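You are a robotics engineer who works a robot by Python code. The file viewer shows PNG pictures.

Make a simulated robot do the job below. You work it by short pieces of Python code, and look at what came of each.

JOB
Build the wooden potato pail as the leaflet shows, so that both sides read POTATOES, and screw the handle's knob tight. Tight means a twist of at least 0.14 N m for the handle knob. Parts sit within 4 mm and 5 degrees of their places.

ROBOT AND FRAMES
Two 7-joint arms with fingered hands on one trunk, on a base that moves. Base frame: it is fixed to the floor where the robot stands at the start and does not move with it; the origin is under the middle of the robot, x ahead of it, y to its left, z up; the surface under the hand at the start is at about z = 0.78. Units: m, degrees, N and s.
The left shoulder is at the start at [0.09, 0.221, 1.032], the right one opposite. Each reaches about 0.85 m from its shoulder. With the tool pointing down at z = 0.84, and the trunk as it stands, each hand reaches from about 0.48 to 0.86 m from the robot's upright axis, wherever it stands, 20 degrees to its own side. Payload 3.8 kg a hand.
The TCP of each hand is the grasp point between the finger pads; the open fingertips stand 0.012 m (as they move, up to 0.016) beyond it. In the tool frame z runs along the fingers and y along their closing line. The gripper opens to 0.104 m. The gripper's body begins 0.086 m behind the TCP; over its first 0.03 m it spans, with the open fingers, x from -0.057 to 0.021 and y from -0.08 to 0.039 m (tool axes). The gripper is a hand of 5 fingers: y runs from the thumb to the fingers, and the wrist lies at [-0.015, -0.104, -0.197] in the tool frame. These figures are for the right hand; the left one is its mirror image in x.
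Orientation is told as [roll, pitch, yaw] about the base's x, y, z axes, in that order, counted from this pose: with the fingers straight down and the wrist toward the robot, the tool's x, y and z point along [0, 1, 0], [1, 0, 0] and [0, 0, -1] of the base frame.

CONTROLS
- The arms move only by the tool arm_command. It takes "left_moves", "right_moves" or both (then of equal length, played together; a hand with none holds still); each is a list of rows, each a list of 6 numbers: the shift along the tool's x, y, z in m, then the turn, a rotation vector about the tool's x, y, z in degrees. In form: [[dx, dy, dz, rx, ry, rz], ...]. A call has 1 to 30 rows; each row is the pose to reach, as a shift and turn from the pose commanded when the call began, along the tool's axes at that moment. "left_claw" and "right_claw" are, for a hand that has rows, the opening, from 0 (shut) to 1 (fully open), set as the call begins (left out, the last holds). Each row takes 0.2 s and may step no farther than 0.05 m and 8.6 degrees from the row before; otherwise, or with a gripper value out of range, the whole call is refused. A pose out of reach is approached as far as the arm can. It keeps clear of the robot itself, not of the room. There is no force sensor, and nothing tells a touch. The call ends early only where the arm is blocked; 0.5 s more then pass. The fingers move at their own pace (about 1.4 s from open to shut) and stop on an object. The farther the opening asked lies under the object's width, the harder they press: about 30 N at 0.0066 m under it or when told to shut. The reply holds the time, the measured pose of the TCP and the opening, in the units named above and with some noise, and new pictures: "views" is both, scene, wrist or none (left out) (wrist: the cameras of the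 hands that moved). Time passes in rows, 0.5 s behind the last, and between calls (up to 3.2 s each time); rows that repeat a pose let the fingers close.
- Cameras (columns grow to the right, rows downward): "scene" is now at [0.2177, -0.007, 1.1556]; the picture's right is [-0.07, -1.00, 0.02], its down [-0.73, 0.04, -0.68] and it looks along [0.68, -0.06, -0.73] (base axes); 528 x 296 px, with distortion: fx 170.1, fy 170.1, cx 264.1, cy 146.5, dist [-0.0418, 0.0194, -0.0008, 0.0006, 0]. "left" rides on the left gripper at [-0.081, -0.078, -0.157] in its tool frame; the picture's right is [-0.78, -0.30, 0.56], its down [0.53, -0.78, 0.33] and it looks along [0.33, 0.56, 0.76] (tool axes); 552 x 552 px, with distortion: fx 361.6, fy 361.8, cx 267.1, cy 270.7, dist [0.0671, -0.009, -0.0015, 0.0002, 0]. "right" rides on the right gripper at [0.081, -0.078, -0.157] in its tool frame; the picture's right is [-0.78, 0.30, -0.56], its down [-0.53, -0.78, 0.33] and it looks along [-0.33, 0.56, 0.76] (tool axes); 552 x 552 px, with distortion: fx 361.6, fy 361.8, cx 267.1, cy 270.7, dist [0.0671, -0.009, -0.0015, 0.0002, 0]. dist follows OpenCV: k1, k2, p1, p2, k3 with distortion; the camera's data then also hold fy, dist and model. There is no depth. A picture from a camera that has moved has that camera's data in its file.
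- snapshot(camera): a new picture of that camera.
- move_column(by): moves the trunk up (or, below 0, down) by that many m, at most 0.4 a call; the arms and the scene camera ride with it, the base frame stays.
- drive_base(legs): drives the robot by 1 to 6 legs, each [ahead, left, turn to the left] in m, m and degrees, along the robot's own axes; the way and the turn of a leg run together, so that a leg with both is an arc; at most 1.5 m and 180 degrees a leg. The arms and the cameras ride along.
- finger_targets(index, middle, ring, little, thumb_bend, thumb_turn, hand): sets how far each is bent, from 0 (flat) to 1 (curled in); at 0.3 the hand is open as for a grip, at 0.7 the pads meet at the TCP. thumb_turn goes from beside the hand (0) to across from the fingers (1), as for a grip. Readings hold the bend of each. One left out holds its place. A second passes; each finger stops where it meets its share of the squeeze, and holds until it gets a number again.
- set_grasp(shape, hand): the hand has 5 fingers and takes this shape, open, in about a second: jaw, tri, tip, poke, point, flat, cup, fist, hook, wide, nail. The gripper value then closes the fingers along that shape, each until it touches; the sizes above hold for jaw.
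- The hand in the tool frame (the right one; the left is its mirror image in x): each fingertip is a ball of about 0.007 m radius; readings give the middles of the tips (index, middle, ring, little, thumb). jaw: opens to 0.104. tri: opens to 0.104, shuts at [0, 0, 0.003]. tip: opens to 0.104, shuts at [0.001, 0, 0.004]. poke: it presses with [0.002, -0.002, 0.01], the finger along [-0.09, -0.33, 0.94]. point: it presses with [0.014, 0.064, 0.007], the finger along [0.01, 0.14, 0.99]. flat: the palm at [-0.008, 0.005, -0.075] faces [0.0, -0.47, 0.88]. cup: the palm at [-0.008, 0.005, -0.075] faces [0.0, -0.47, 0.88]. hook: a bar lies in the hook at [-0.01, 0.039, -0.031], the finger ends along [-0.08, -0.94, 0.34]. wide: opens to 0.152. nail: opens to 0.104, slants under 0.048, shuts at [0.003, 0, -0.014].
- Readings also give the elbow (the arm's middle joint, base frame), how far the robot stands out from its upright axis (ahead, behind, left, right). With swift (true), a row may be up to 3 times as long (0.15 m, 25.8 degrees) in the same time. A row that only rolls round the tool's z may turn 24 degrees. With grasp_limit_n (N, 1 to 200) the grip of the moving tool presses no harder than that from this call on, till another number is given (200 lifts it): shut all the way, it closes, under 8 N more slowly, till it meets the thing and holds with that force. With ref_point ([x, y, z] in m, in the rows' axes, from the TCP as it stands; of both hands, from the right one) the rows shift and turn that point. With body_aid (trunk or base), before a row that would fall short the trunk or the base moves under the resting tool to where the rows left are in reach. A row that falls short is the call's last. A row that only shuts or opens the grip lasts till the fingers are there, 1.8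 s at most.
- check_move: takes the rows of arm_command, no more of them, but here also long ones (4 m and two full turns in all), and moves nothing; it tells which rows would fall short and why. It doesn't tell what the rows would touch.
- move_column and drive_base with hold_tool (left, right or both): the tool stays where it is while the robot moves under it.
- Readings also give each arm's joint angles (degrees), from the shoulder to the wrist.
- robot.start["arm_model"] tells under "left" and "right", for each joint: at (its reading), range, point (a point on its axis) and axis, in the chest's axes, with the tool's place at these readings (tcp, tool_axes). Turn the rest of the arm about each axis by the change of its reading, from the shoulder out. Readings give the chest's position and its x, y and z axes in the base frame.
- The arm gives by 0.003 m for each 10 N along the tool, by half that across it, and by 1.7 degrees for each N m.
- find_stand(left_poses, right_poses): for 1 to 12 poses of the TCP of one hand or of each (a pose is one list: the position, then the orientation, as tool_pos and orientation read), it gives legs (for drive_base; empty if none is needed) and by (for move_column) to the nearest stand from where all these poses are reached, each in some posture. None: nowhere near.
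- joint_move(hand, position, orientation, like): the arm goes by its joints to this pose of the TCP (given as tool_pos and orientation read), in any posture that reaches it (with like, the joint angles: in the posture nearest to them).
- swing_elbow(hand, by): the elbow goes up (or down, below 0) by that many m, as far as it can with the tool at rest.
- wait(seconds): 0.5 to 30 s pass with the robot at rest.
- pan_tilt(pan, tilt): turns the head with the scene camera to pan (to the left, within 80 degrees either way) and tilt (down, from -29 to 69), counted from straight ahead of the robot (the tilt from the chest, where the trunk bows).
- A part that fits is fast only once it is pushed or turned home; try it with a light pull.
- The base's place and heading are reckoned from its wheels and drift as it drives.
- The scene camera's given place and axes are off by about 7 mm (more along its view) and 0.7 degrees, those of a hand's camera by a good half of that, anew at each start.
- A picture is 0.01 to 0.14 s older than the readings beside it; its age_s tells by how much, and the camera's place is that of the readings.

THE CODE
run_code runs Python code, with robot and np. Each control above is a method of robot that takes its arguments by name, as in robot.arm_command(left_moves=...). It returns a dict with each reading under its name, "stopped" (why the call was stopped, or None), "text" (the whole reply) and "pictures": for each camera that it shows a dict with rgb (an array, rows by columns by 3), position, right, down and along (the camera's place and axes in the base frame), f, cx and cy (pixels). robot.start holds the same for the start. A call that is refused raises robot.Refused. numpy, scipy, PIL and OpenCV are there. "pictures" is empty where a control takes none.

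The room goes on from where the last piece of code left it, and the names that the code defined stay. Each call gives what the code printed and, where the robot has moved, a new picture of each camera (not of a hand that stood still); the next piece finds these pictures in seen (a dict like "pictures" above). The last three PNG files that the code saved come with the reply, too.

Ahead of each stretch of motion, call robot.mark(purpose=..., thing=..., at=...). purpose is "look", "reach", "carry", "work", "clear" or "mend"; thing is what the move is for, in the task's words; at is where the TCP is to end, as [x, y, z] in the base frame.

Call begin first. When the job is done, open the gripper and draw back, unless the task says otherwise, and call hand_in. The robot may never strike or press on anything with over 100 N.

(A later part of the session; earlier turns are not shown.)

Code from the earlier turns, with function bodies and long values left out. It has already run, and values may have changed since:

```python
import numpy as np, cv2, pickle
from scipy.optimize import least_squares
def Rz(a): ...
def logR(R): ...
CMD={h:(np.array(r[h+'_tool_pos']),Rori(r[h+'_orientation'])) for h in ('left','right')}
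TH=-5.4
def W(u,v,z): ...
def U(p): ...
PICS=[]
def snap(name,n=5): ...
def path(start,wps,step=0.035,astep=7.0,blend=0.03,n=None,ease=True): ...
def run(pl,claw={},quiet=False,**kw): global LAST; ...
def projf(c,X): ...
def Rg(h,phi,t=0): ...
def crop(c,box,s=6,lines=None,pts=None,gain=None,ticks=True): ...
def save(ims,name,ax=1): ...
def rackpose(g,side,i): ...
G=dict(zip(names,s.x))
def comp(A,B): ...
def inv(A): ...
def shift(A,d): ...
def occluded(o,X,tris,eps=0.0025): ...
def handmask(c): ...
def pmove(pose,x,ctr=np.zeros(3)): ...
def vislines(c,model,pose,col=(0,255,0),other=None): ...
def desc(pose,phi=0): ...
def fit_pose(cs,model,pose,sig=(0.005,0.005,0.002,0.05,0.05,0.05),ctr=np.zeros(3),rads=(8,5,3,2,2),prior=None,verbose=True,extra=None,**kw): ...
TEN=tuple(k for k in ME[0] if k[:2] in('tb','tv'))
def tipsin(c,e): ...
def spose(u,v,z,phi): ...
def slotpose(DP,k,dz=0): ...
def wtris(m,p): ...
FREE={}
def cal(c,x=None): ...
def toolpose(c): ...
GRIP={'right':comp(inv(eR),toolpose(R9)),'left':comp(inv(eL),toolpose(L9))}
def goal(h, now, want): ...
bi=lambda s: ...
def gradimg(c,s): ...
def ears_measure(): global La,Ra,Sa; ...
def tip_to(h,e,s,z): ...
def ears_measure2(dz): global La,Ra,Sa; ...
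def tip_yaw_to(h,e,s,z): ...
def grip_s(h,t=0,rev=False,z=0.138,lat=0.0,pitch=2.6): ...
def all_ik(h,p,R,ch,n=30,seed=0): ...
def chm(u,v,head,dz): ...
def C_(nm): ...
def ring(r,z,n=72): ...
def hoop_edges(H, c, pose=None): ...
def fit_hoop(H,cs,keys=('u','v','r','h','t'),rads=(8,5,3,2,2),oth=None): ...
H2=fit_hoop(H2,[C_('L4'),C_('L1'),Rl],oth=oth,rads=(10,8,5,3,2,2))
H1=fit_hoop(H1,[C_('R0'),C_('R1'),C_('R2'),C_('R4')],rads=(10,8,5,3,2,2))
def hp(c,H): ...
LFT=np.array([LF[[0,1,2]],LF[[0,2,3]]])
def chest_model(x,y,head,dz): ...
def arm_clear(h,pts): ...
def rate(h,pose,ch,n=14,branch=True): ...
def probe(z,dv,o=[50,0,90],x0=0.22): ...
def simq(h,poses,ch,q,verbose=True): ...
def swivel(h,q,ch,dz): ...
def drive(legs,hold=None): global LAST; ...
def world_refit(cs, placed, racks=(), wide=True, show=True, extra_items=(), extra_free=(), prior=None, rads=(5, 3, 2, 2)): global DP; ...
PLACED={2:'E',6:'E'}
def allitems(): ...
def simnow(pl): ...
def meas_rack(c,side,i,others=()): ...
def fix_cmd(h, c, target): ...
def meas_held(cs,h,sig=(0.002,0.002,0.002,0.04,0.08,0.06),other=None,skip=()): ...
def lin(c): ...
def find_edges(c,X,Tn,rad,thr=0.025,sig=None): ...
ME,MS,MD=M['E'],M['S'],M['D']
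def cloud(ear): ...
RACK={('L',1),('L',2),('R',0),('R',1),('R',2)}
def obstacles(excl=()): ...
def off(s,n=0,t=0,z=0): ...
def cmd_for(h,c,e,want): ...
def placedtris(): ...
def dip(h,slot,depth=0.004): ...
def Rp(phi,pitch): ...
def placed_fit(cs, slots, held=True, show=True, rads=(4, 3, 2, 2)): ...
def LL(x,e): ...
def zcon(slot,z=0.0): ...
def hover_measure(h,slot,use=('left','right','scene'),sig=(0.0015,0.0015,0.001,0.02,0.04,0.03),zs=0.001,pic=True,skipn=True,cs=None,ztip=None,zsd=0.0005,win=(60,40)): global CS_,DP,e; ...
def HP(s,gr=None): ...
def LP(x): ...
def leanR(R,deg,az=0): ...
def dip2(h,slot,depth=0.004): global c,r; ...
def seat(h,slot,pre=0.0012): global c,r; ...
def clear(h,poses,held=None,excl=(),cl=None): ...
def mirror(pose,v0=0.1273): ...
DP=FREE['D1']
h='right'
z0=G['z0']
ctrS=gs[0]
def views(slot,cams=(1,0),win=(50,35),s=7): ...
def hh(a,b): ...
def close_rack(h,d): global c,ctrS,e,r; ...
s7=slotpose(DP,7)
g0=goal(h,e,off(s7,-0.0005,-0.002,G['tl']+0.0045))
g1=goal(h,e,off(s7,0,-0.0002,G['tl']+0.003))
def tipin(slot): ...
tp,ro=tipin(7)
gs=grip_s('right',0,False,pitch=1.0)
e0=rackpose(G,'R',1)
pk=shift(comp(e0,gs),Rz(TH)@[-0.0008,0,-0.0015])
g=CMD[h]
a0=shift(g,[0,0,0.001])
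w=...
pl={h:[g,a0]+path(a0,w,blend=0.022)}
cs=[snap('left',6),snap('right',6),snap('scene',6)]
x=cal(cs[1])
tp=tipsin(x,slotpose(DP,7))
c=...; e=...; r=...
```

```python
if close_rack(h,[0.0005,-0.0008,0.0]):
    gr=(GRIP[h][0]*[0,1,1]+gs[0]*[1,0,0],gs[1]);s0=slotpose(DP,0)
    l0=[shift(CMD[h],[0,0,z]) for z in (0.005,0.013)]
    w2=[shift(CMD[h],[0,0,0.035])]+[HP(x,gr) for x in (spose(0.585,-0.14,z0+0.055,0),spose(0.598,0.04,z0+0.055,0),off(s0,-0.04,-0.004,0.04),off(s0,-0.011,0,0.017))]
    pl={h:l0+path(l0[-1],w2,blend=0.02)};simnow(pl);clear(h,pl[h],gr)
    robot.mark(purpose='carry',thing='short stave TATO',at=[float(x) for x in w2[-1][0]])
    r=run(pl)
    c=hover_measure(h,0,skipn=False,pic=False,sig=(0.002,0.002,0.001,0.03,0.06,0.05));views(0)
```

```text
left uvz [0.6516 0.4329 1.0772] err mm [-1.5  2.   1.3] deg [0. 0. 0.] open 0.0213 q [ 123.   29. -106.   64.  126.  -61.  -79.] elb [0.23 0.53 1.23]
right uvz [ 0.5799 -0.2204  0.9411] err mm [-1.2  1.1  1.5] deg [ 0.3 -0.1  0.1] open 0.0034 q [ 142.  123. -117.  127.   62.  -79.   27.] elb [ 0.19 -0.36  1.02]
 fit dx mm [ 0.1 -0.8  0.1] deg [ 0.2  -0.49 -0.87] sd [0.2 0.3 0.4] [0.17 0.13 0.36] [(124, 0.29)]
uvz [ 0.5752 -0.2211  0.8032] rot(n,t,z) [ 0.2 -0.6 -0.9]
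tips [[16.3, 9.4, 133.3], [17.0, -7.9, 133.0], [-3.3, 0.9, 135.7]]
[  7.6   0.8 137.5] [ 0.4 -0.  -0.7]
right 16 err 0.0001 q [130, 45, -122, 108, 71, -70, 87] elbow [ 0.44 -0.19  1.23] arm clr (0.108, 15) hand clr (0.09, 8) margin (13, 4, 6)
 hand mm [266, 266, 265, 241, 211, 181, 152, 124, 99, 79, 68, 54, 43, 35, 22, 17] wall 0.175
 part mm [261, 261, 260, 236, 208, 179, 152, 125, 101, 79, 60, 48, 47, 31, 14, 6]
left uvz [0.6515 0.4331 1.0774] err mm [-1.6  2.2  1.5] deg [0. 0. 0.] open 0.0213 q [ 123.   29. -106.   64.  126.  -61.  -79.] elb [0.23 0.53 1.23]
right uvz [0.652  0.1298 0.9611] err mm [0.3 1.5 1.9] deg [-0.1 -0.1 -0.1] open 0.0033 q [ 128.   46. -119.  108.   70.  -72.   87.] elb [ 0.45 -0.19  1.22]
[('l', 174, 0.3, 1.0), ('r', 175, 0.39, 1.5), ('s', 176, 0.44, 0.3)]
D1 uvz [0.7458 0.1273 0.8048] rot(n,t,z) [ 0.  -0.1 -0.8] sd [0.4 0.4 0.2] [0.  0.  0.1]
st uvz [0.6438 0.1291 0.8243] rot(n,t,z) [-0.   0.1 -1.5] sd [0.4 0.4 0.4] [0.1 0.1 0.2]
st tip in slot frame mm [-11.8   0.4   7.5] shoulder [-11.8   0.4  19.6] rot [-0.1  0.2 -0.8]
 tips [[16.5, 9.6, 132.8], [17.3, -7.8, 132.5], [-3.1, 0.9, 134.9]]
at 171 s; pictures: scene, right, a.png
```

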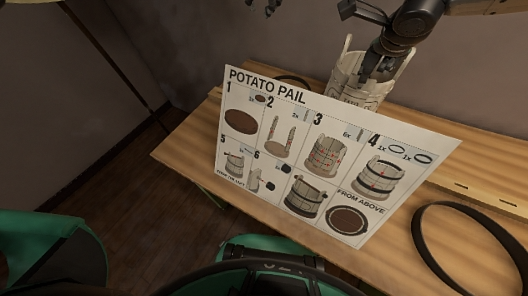

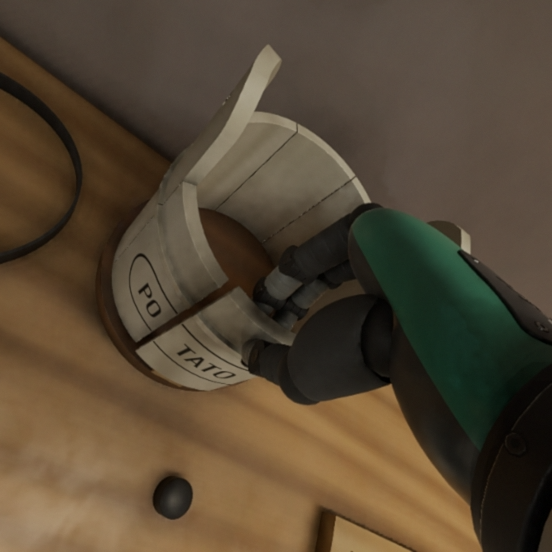

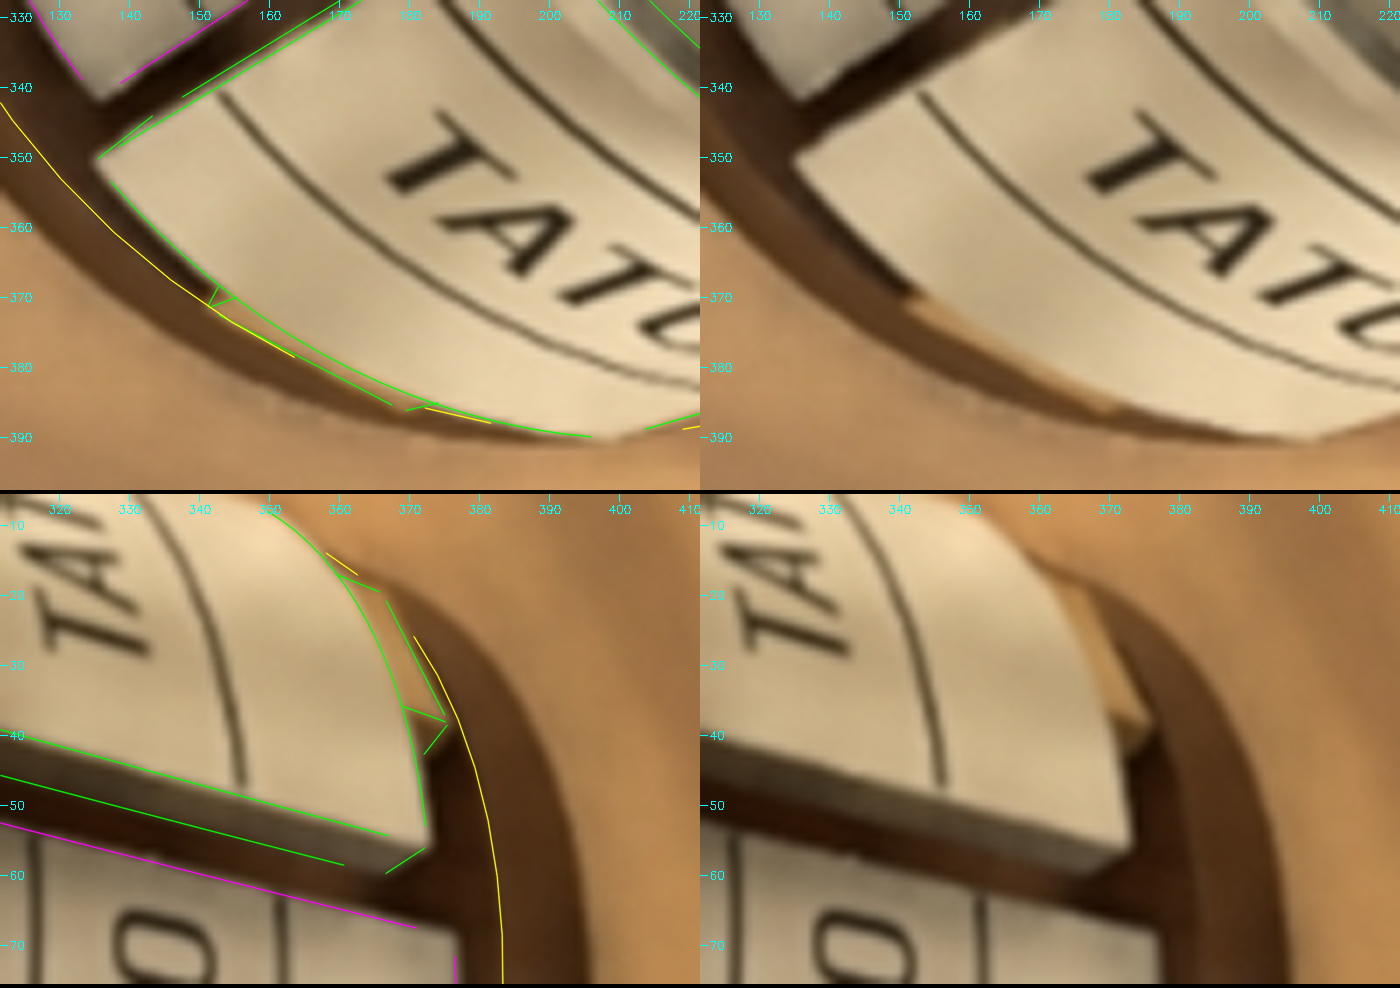

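```python
DP=(DP[0],Rz(TH-0.35));s0=slotpose(DP,0);print(tipin(0))
g0=goal(h,e,off(s0,-0.007,0,G['tl']+0.0055));g1=goal(h,e,off(s0,-0.003,0,G['tl']+0.004));g2=goal(h,e,off(s0,-0.0003,0,G['tl']+0.0032))
robot.mark(purpose='carry',thing='short stave TATO',at=[float(x) for x in comp(s0,GRIP[h])[0]])
r=run({h:[g0,g1,g2]})
c=hover_measure(h,0,pic=False);views(0)
```

```text
(array([-0.0118,  0.0012,  0.0073]), array([-0.0428,  0.1284, -1.1896]))
left uvz [0.6517 0.4331 1.0771] err mm [-1.4  2.1  1.2] deg [0. 0. 0.] open 0.0213 q [ 123.   29. -106.   64.  126.  -61.  -79.] elb [0.23 0.53 1.23]
right uvz [0.6624 0.1272 0.957 ] err mm [-0.5  0.1  1.9] deg [-0.2  0.1 -0.3] open 0.0033 q [ 127.   46. -119.  106.   69.  -70.   84.] elb [ 0.45 -0.19  1.22]
[('l', 177, 0.34, 1.1), ('r', 178, 0.28, 1.1), ('s', 179, 0.32, 0.3)]
D1 uvz [0.7457 0.1271 0.8048] rot(n,t,z) [ 0.  -0.  -0.3] sd [0.4 0.4 0.2] [0.  0.  0.1]
st uvz [0.6547 0.1269 0.8195] rot(n,t,z) [ 0.1  0.1 -1. ] sd [0.4 0.6 0.4] [0.2 0.1 0.3]
st tip in slot frame mm [-0.7 -0.7  2.5] shoulder [-0.7 -0.7 14.7] rot [ 0.1  0.1 -0.7]
 tips [[16.4, 9.6, 133.0], [17.3, -7.8, 132.7], [-3.2, 0.8, 135.2]]
at 172 s; pictures: scene, right, a.png
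```

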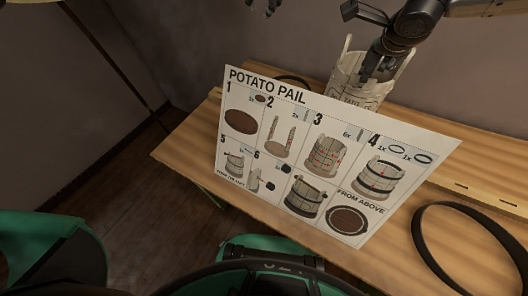

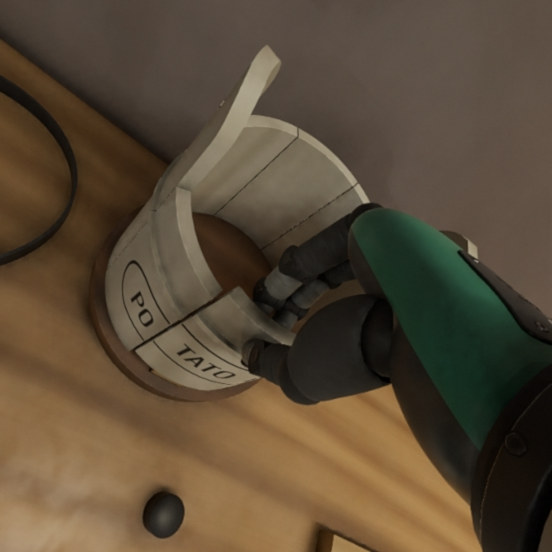

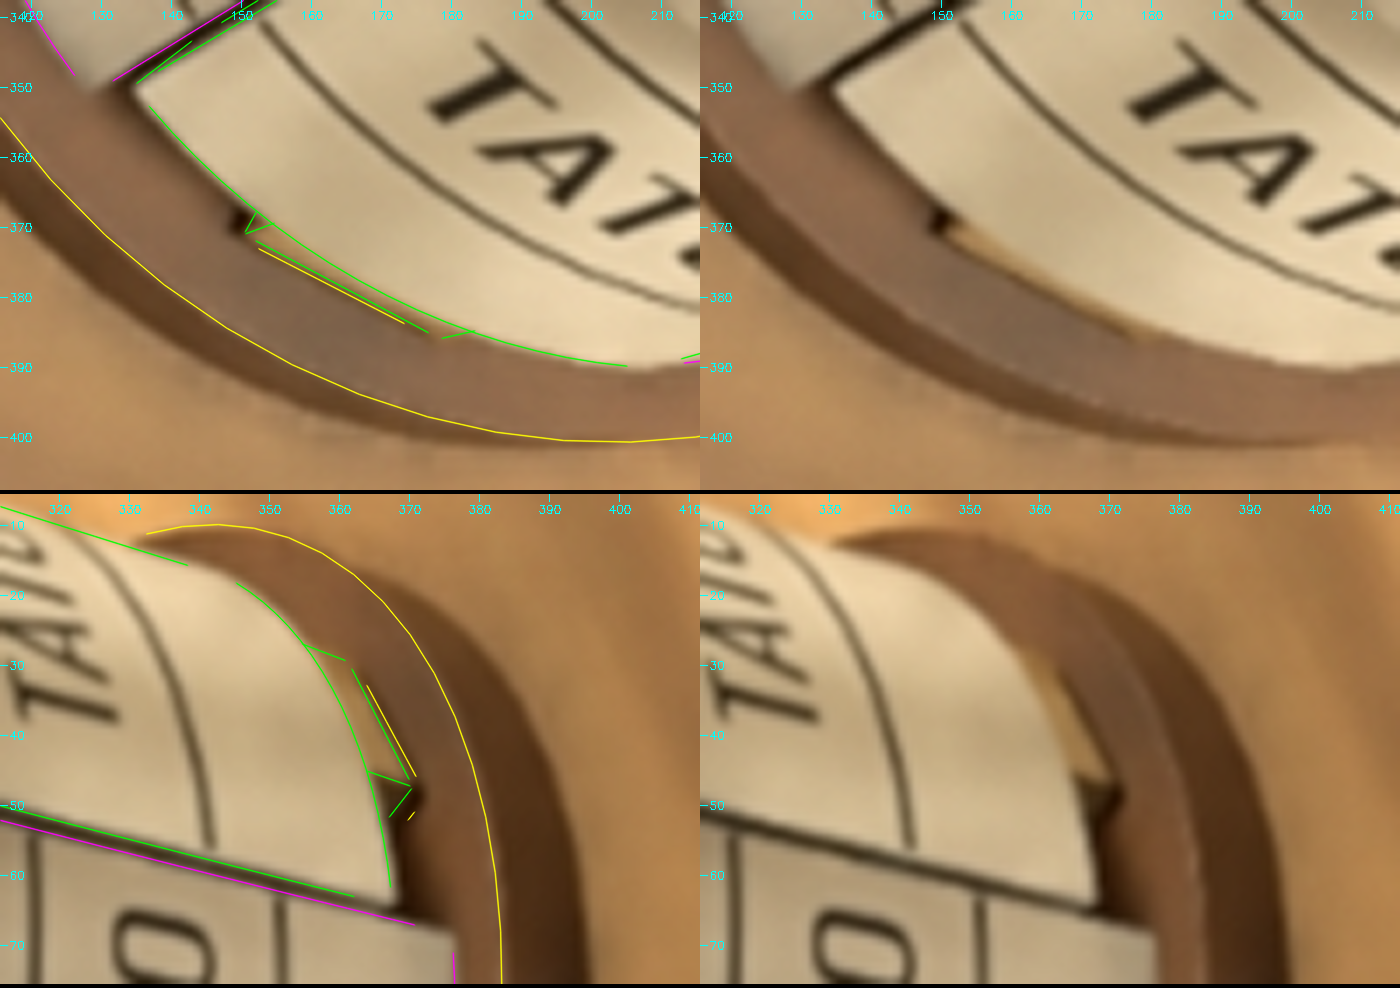

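```python
if dip2(h,0): seat(h,0)
views(0)
```

```text
left uvz [0.6518 0.4331 1.077 ] err mm [-1.3  2.1  1.1] deg [0. 0. 0.] open 0.0213 q [ 123.   29. -106.   64.  126.  -61.  -79.] elb [0.23 0.53 1.23]
right uvz [0.6624 0.1282 0.9503] err mm [-0.9 -0.   1.7] deg [ 0.1  0.1 -0. ] open 0.0033 q [ 126.   46. -119.  106.   68.  -69.   84.] elb [ 0.45 -0.19  1.22]
[('l', 180, 0.33, 1.1), ('r', 181, 0.27, 1.3), ('s', 182, 0.32, 0.3)]
D1 uvz [0.7456 0.1274 0.8048] rot(n,t,z) [-0.  -0.  -0.2] sd [0.4 0.4 0.2] [0.  0.  0.1]
st uvz [0.6552 0.1283 0.8123] rot(n,t,z) [ 0.4 -0.4 -0.3] sd [0.4 0.9 0.5] [0.3 0.1 0.4]
st tip in slot frame mm [-0.1  0.6 -4.6] shoulder [-0.2  0.5  7.5] rot [ 0.4 -0.4 -0.1]
 tips [[16.3, 9.6, 133.1], [17.3, -7.7, 133.0], [-3.2, 0.8, 135.5]]
hand fell 6.8 cmd 6.5
left uvz [0.6515 0.4329 1.0774] err mm [-1.6  2.   1.5] deg [0. 0. 0.] open 0.0213 q [ 123.   29. -106.   64.  126.  -61.  -79.] elb [0.23 0.53 1.23]
right uvz [0.6644 0.1277 0.9421] err mm [ 0.  -0.8  2.3] deg [ 0.1  0.1 -0. ] open 0.0033 q [ 125.   46. -119.  106.   68.  -69.   84.] elb [ 0.45 -0.19  1.21]
[('l', 183, 0.34, 1.2), ('r', 184, 0.26, 1.3), ('s', 185, 0.35, 0.4)]
D1 uvz [0.7452 0.1276 0.8049] rot(n,t,z) [-0.  -0.  -0.2] sd [0.4 0.4 0.2] [0.  0.  0.1]
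st uvz [0.6552 0.1281 0.8048] rot(n,t,z) [ 0.2  0.2 -0.1] sd [0.4 0.9 0.5] [0.3 0.1 0.4]
st tip in slot frame mm [  0.2   0.3 -12.2] shoulder [ 0.3  0.3 -0. ] rot [0.2 0.3 0. ]
 tips [[16.4, 9.7, 132.7], [17.4, -7.7, 132.5], [-3.1, 0.9, 135.0]]
hand fell 8.1 cmd 8.8
at 174 s; pictures: scene, right, a.png
```

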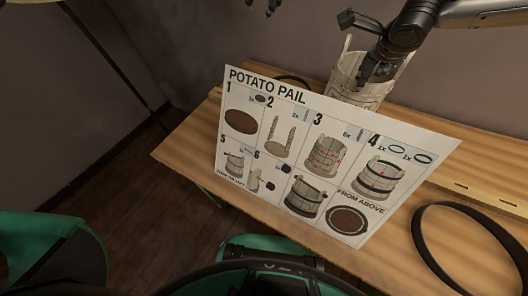

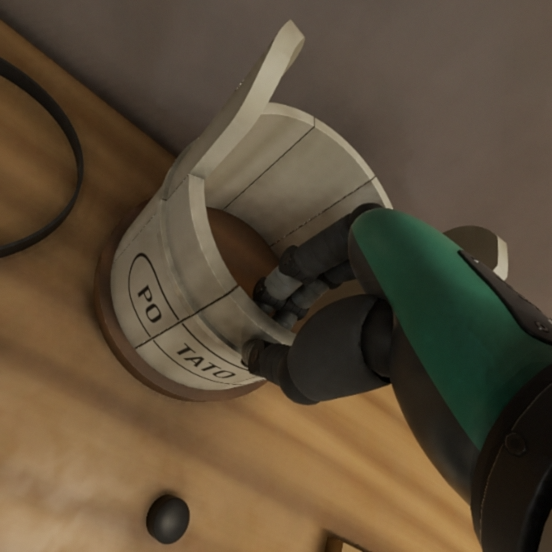

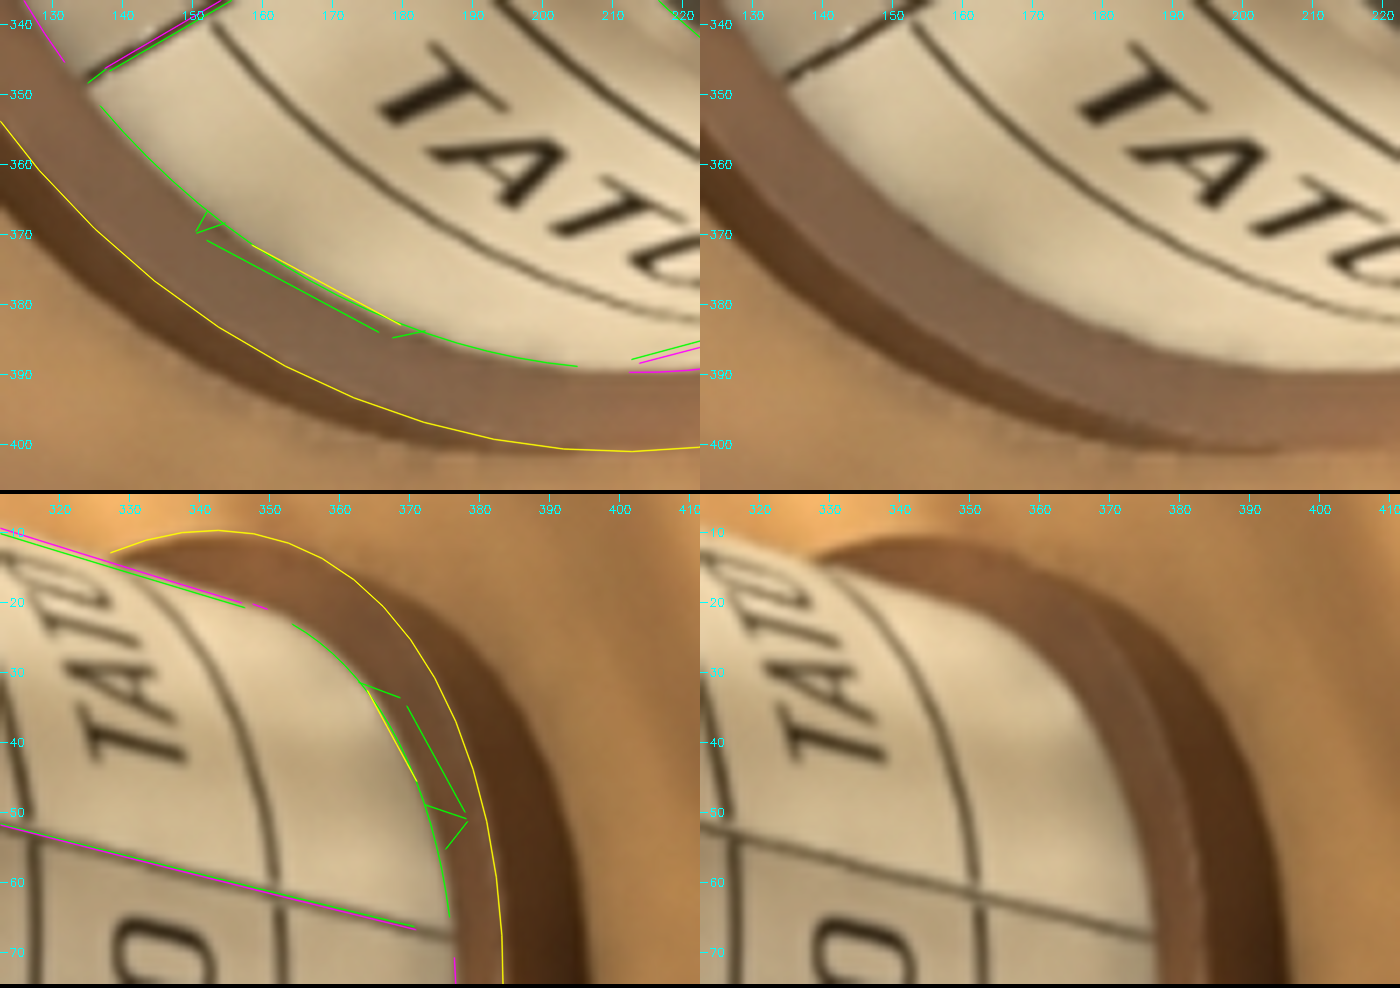

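```python
PLACED[0]='S'
print(H1,H2,len(PICS))
```

```text
{'u': np.float64(0.4163372980163203), 'v': np.float64(-0.22011142843231607), 'r': np.float64(0.09694250300382239), 'h': np.float64(0.027712714826007633), 't': np.float64(1.2232987185900897e-05)} {'u': np.float64(0.7275120725799701), 'v': np.float64(0.35863859786995805), 'r': np.float64(0.09148453194606469), 'h': np.float64(0.016345348033227004), 't': np.float64(0.001740690510734805)} 186
at 174 s; pictures: none, as the robot has not moved
```

```python
cB=[cal(PICS[i]) for i in (132,155,172)];cS=[cal(PICS[i]) for i in (109,126,129,183,83)]
print([(c['name'],c['id']) for c in cB+cS])
H1n=fit_hoop(dict(u=0.4163,v=-0.2201,r=0.097,h=0.024,t=0.003,k=0.0457),cB,rads=(5,3,2,2))
H2n=fit_hoop(dict(u=0.7275,v=0.3586,r=0.0915,h=0.015,t=0.003,k=0.0457),[c for c in cS if c['name']=='left'],rads=(5,3,2,2))
def hoopL(H,pose=None,col=(0,255,0)):
    o,R=pose or (W(H['u'],H['v'],0.78),np.eye(3));kk=H.get('k',0)*H['h']
    return [(ring(H['r']+s*H['t']/2-(kk if z else 0),z)@R.T+o,col) for s in (-1,1) for z in (0,H['h'])]
save([np.hstack([crop(cB[0],(10,70,260,290),3,hoopL(H1n)),crop(cB[0],(10,70,260,290),3)]),np.hstack([crop(cS[0],(302,40,552,260),3,hoopL(H2n)),crop(cS[0],(302,40,552,260),3)])],'a.png',0)
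save([np.hstack([crop(cB[2],(0,420,230,552),3,hoopL(H1n)),crop(cB[2],(0,420,230,552),3)]),np.hstack([crop(cS[3],(330,140,530,340),3.5,hoopL(H2n)),crop(cS[3],(330,140,530,340),3.5)])],'b.png',0)
```

```text
[('right', 132), ('right', 155), ('right', 172), ('left', 109), ('left', 126), ('left', 129), ('left', 183), ('left', 83)]
{'u': 0.4168, 'v': -0.2204, 'r': 0.0969, 'h': 0.032, 't': 0.0015, 'k': 0.0457} 0.33 288
{'u': 0.7261, 'v': 0.3593, 'r': 0.0919, 'h': 0.018, 't': 0.0026, 'k': 0.0457} 0.52 928
at 174 s; pictures: a.png, b.png
```

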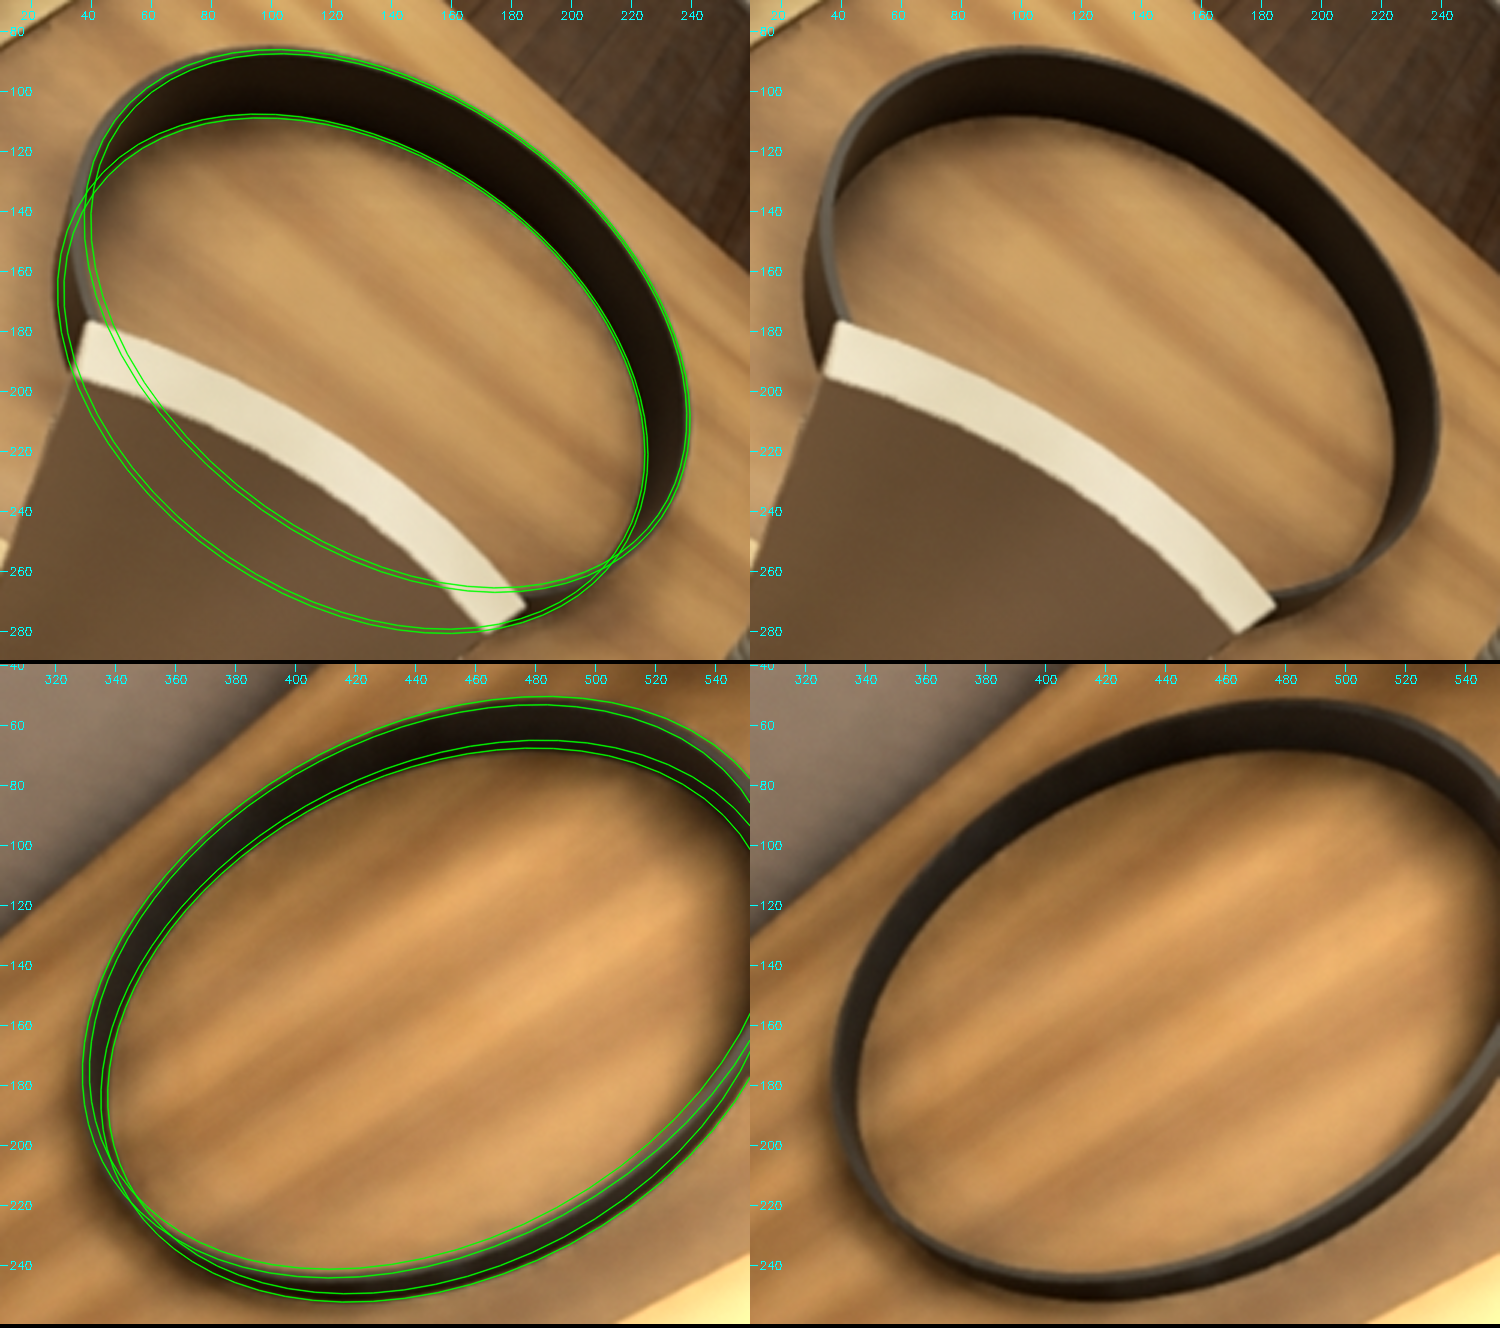

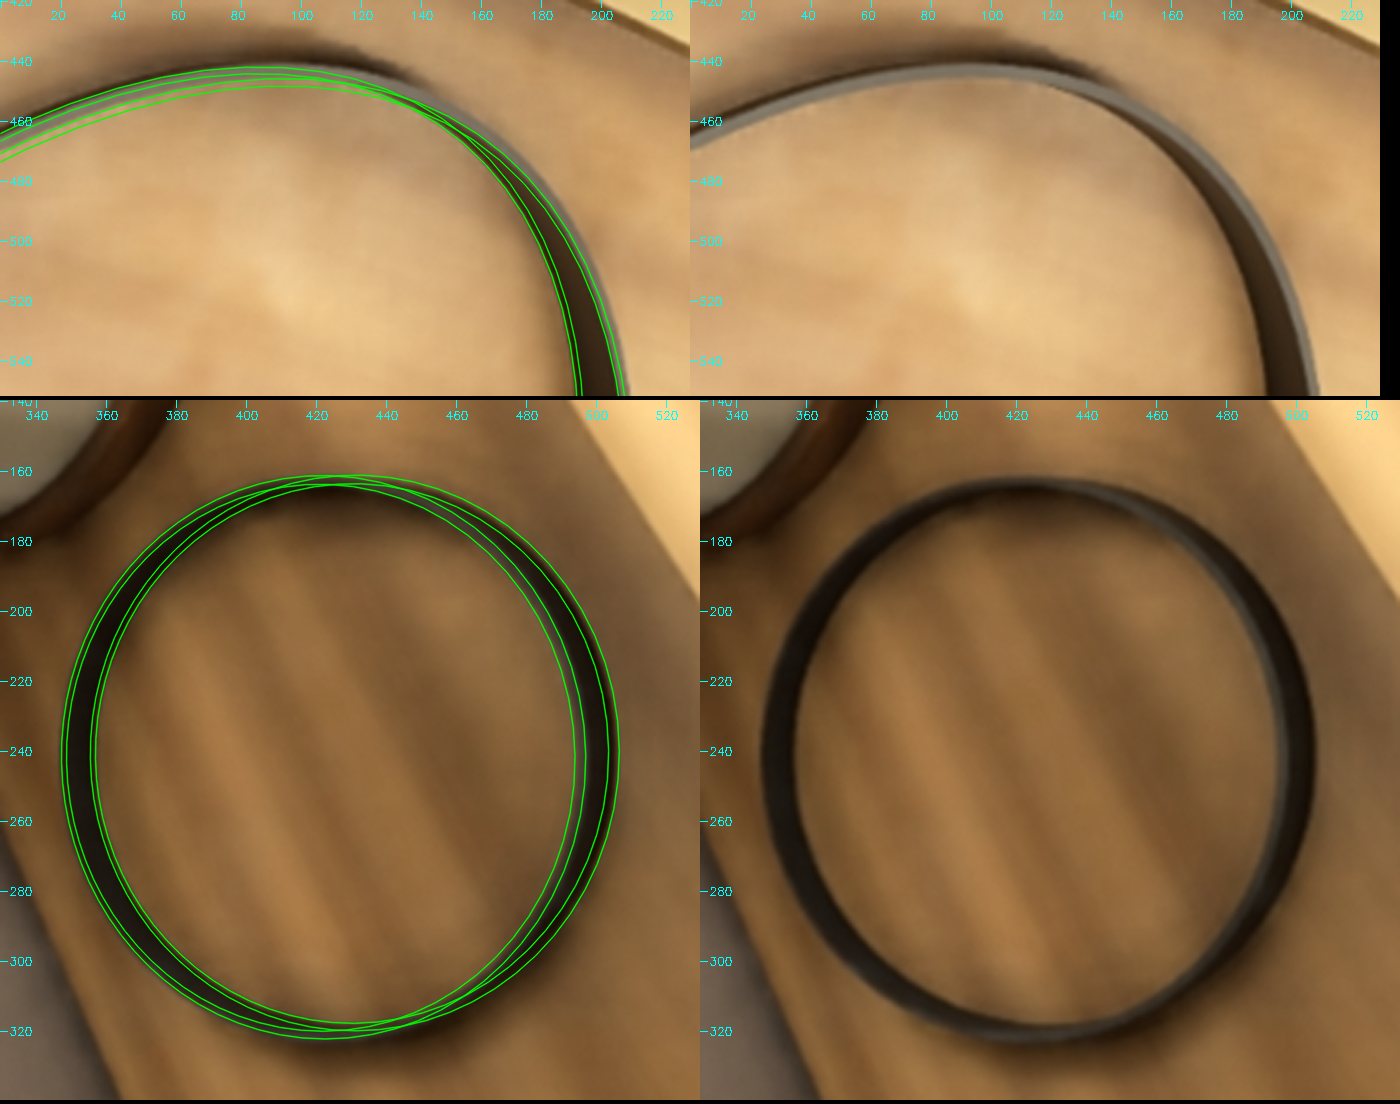

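```python
def hoop_model(H,n=72):
    kk=H.get('k',0)*H['h'];ro,ri=H['r']+H['t']/2,H['r']-H['t']/2
    E={'ob':ring(ro,0,n),'ib':ring(ri,0,n),'ot':ring(ro-kk,H['h'],n),'it':ring(ri-kk,H['h'],n)}
    m=37;A=[ring(ro-0.0003,0.0003,m),ring(ro-kk-0.0003,H['h']-0.0003,m),ring(ri-kk+0.0003,H['h']-0.0003,m),ring(ri+0.0003,0.0003,m)];T=[]
    for a,b in zip(A,A[1:]+A[:1]):
        for i in range(m-1):T+=[[a[i],a[i+1],b[i]],[a[i+1],b[i+1],b[i]]]
    return E,np.array(T)
def hoop_vis(H,c,pose,other=None,n=120):
    o,R=pose;cam=R.T@(np.array(c['position'])-o);a=np.linspace(0,2*np.pi,n,endpoint=False);N=np.c_[np.cos(a),np.sin(a),0*a];tg=np.c_[-np.sin(a),np.cos(a),0*a]
    kk=H.get('k',0)*H['h'];ro,ri=H['r']+H['t']/2,H['r']-H['t']/2;d=((cam-N*H['r'])*N).sum(1)/max(cam[2],0.05)
    X=np.vstack([N*(ro-kk)+[0,0,H['h']],N*(ri-kk)+[0,0,H['h']],N*ro,N*ri]);ok=np.r_[np.ones(2*n,bool),d>0.12,d<-0.12]
    return X,np.vstack([tg]*4),ok,np.repeat([1,-1,1,-1],n)
def fit_hoop2(H,cs,keys,rads=(3,2,1.5,1.5),other=None,pose=None,sig=(0.005,)*3+(0.1,0.1),ctr=np.zeros(3),verbose=True,use=None):
    H=dict(H);nk=len(keys);sg=np.r_[[0.03 if k=='k' else 0.004 for k in keys],list(sig) if pose is not None else []];p0=pose;y=np.zeros(len(sg))
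    def un(y):
        x=y*sg;g=dict(H);g.update({k:H[k]+v for k,v in zip(keys,x)})
        return g,(pmove(p0,np.r_[x[nk:],0],ctr) if pose is not None else (W(g['u'],g['v'],0.78),np.eye(3)))
    for rad in rads:
        g,po=un(y);ob=[]
        for c in cs:
            X,Tn,ok,_=hoop_vis(g,c,po);Xw=X@po[1].T+po[0];q,n,o2,w=find_edges(c,Xw,Tn@po[1].T,rad if c['name']!='scene' else max(1.2,rad/2),0.05)
            qi=np.clip(np.nan_to_num(q),0,[c['rgb'].shape[1]-1,c['rgb'].shape[0]-1]).astype(int);ok=ok&o2&~handmask(c)[qi[:,1],qi[:,0]]
            ok&=(Xw-c['position'])@c['along']>0.5*np.linalg.norm(Xw-c['position'],axis=1)
            if other is not None:ok&=~occluded(np.array(c['position']),Xw,other)
            if c['name']=='scene':ok&=np.r_[np.zeros(240,bool),np.ones(240,bool)]|np.r_[~hoop_vis(g,c,po)[2][240:360],~hoop_vis(g,c,po)[2][360:],np.zeros(240,bool)]
            ob.append((q,n,ok,w))
        def f(y):
            g,po=un(y);out=[]
            for c,(q,n,ok,w) in zip(cs,ob):
                d=((projf(c,hoop_vis(g,c,po)[0]@po[1].T+po[0])-q)*n).sum(1)[ok];s=max(rad/4,0.5);out.append((0.25 if c['name']=='scene' else 0.5)*w[ok]*np.sign(d)*np.sqrt(np.log1p((d/s)**2)))
            return np.concatenate(out+[y])
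        s=least_squares(f,y);y=s.x
    g,po=un(y)
    if verbose:print({k:round(float(g[k]),4) for k in keys},'sd',(np.sqrt(np.diag(np.linalg.inv(s.jac.T@s.jac)))*sg*1e3).round(1),[int(o[2].sum()) for o in ob])
    return g,po
oth=np.vstack([wtris(MS,rackpose(G,'R',1))])
H1n,_=fit_hoop2(dict(u=0.4168,v=-0.2204,r=0.097,h=0.028,t=0.0035,k=0.0),cB[1:],('u','v','t'))
H1n,_=fit_hoop2(H1n,cB,('u','v','r','h','t','k'),other=oth)
H2n,_=fit_hoop2(dict(u=0.7261,v=0.3593,r=0.0919,h=0.016,t=0.0035,k=0.0),[c for c in cS if c['name']=='left'],('u','v','r','h','t','k'))
save([np.hstack([crop(cB[0],(10,70,260,290),3,hoopL(H1n)),crop(cS[0],(302,40,552,260),3,hoopL(H2n))]),np.hstack([crop(cB[2],(0,420,230,552),3,hoopL(H1n)),crop(cB[1],(0,380,230,512),3,hoopL(H1n))])],'a.png',0)
```

```text
{'u': 0.4175, 'v': -0.2208, 't': 0.0026} sd [0.1 0.1 0.1] [49, 82]
{'u': 0.4167, 'v': -0.2207, 'r': 0.0972, 'h': 0.0302, 't': 0.0025, 'k': -0.0088} sd [0.1 0.1 0.1 0.3 0.1 5.1] [257, 48, 80]
{'u': 0.7254, 'v': 0.3593, 'r': 0.0914, 'h': 0.0204, 't': 0.0017, 'k': -0.0113} sd [0.1 0.1 0.1 0.2 0.1 4.9] [293, 327, 311, 329, 76]
at 174 s; pictures: a.png
```

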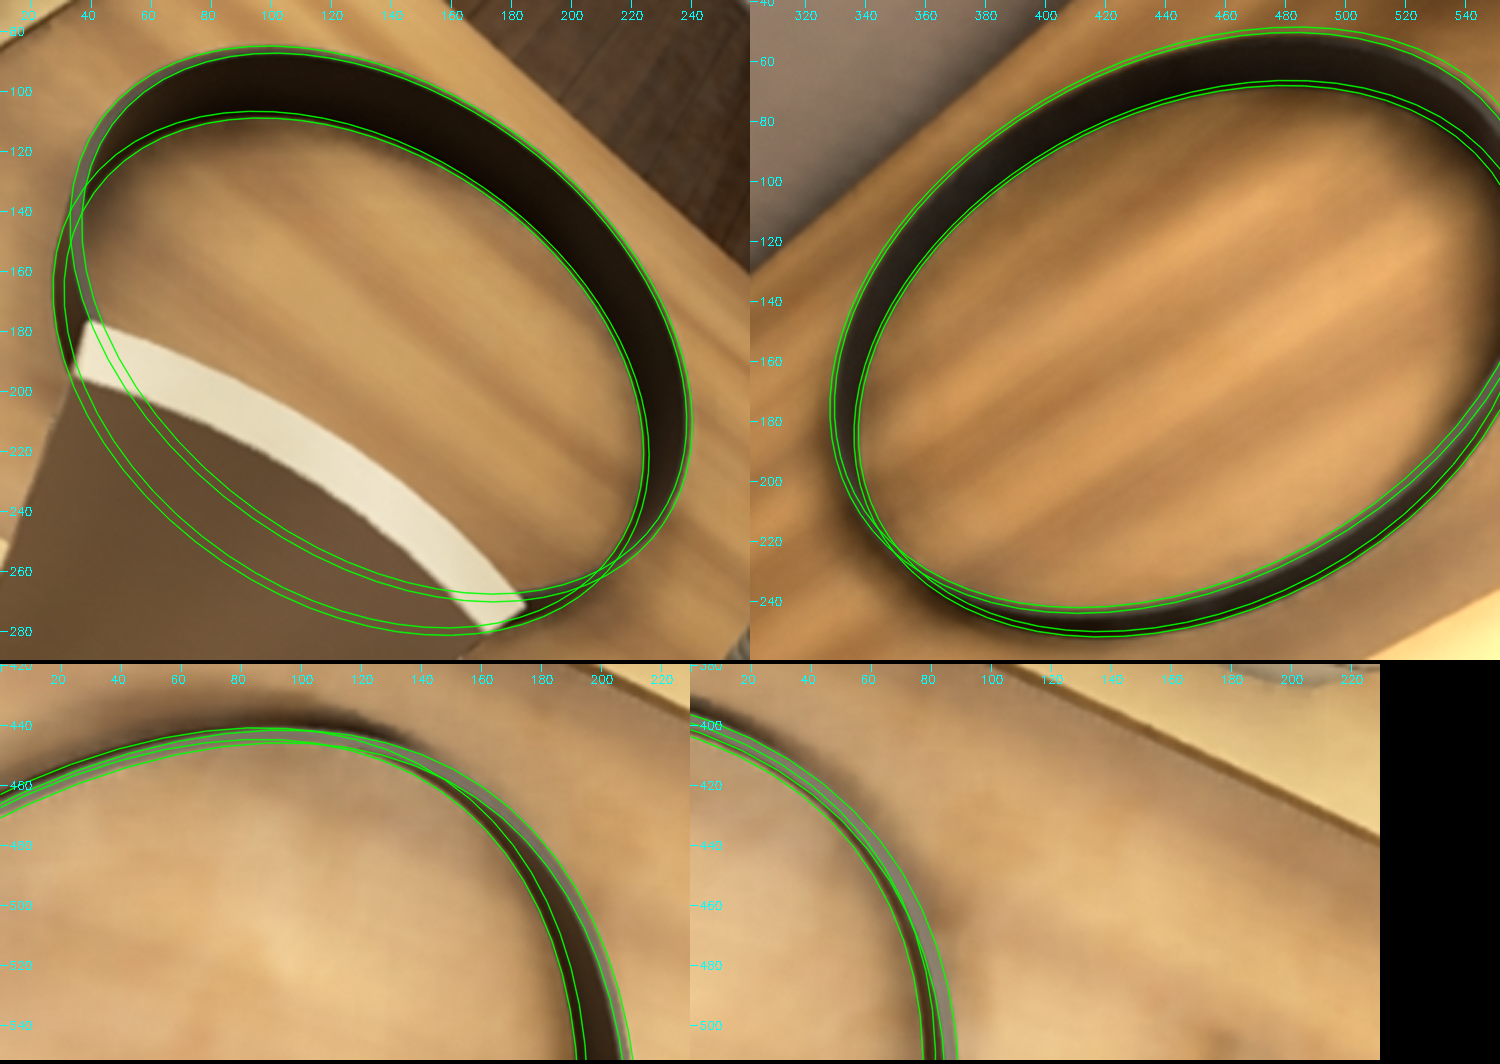

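```python
H1=dict(u=0.4170,v=-0.2207,r=0.0972,h=0.030,t=0.003,k=0.0)
H2=fit_hoop(dict(u=0.7261,v=0.3593,r=0.0916,h=0.017,t=0.003,k=0.0),[c for c in cS if c['name']=='left'],keys=('u','v','r','h'),rads=(3,2,2))
def sees(p,name=None,minpx=10):
    out=[]
    for i,c0 in enumerate(PICS):
        c=cal(c0);d=p-c['position']
        if d@c['along']<0.5*np.linalg.norm(d):continue
        q=projf(c,p);Hh,Wd=c['rgb'].shape[:2]
        if minpx<q[0]<Wd-minpx and minpx<q[1]<Hh-minpx and not handmask(c)[int(q[1]),int(q[0])] and not occluded(np.array(c['position']),p[None],LFT)[0]:
            out.append((i,c['name'][0],round(float(np.linalg.norm(d)),2),q.round().astype(int).tolist(),U(c['position']).round(2).tolist()))
    ded=[]
    for o in out:
        if not any(o[1]==k[1] and np.linalg.norm(np.array(o[4])-k[4])<0.03 for k in ded):ded.append(o)
    return ded
for nm,p in (('head',W(0.29,-0.375,0.81)),('thread',W(0.49,-0.36,0.81)),('knob',W(0.567,0.073,0.795))):
    print(nm)
    for o in sees(p):print('  ',o)
```

```text
{'u': 0.7263, 'v': 0.3593, 'r': 0.0916, 'h': 0.0172, 't': 0.003, 'k': 0.0} 0.4 930
head
   (2, 's', 0.75, [447, 258], [0.18, 0.12, 1.36])
   (64, 's', 0.66, [501, 254], [0.22, 0.12, 1.25])
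   (67, 's', 0.63, [416, 176], [0.2, 0.07, 1.25])
thread
   (1, 'r', 0.71, [244, 496], [0.45, 0.01, 1.41])
   (2, 's', 0.8, [411, 189], [0.18, 0.12, 1.36])
   (64, 's', 0.7, [446, 167], [0.22, 0.12, 1.25])
   (67, 's', 0.68, [372, 123], [0.2, 0.07, 1.25])
   (155, 'r', 0.33, [180, 513], [0.5, -0.23, 1.11])
knob
   (68, 'l', 0.49, [201, 466], [0.67, 0.4, 1.14])
   (69, 'l', 0.45, [165, 469], [0.67, 0.4, 1.09])
   (83, 'l', 0.52, [110, 503], [0.67, 0.49, 1.09])
   (111, 'l', 0.36, [333, 502], [0.69, -0.04, 1.12])
   (132, 'r', 0.43, [329, 448], [0.68, -0.22, 1.09])
   (161, 'r', 0.42, [300, 446], [0.69, 0.3, 1.12])
   (175, 'r', 0.36, [176, 499], [0.57, 0.21, 1.13])
at 174 s; pictures: none, as the robot has not moved
```

```python
c67=cal(PICS[67]);c132=cal(PICS[132]);c155=cal(PICS[155]);c1=cal(PICS[1])
save([crop(c67,(355,110,435,190),9),crop(c132,(0,0,110,100),7.2)],'a.png')
save([crop(c155,(130,500,220,552),8),crop(c1,(190,470,300,552),6)],'b.png')
ks=[cal(PICS[i]) for i in (68,111,132,161,175)]
save([crop(k,tuple(np.r_[projf(k,W(0.567,0.073,0.795))-25,projf(k,W(0.567,0.073,0.795))+25]),6) for k in ks],'c.png')
```

```text
at 174 s; pictures: a.png, b.png, c.png
```

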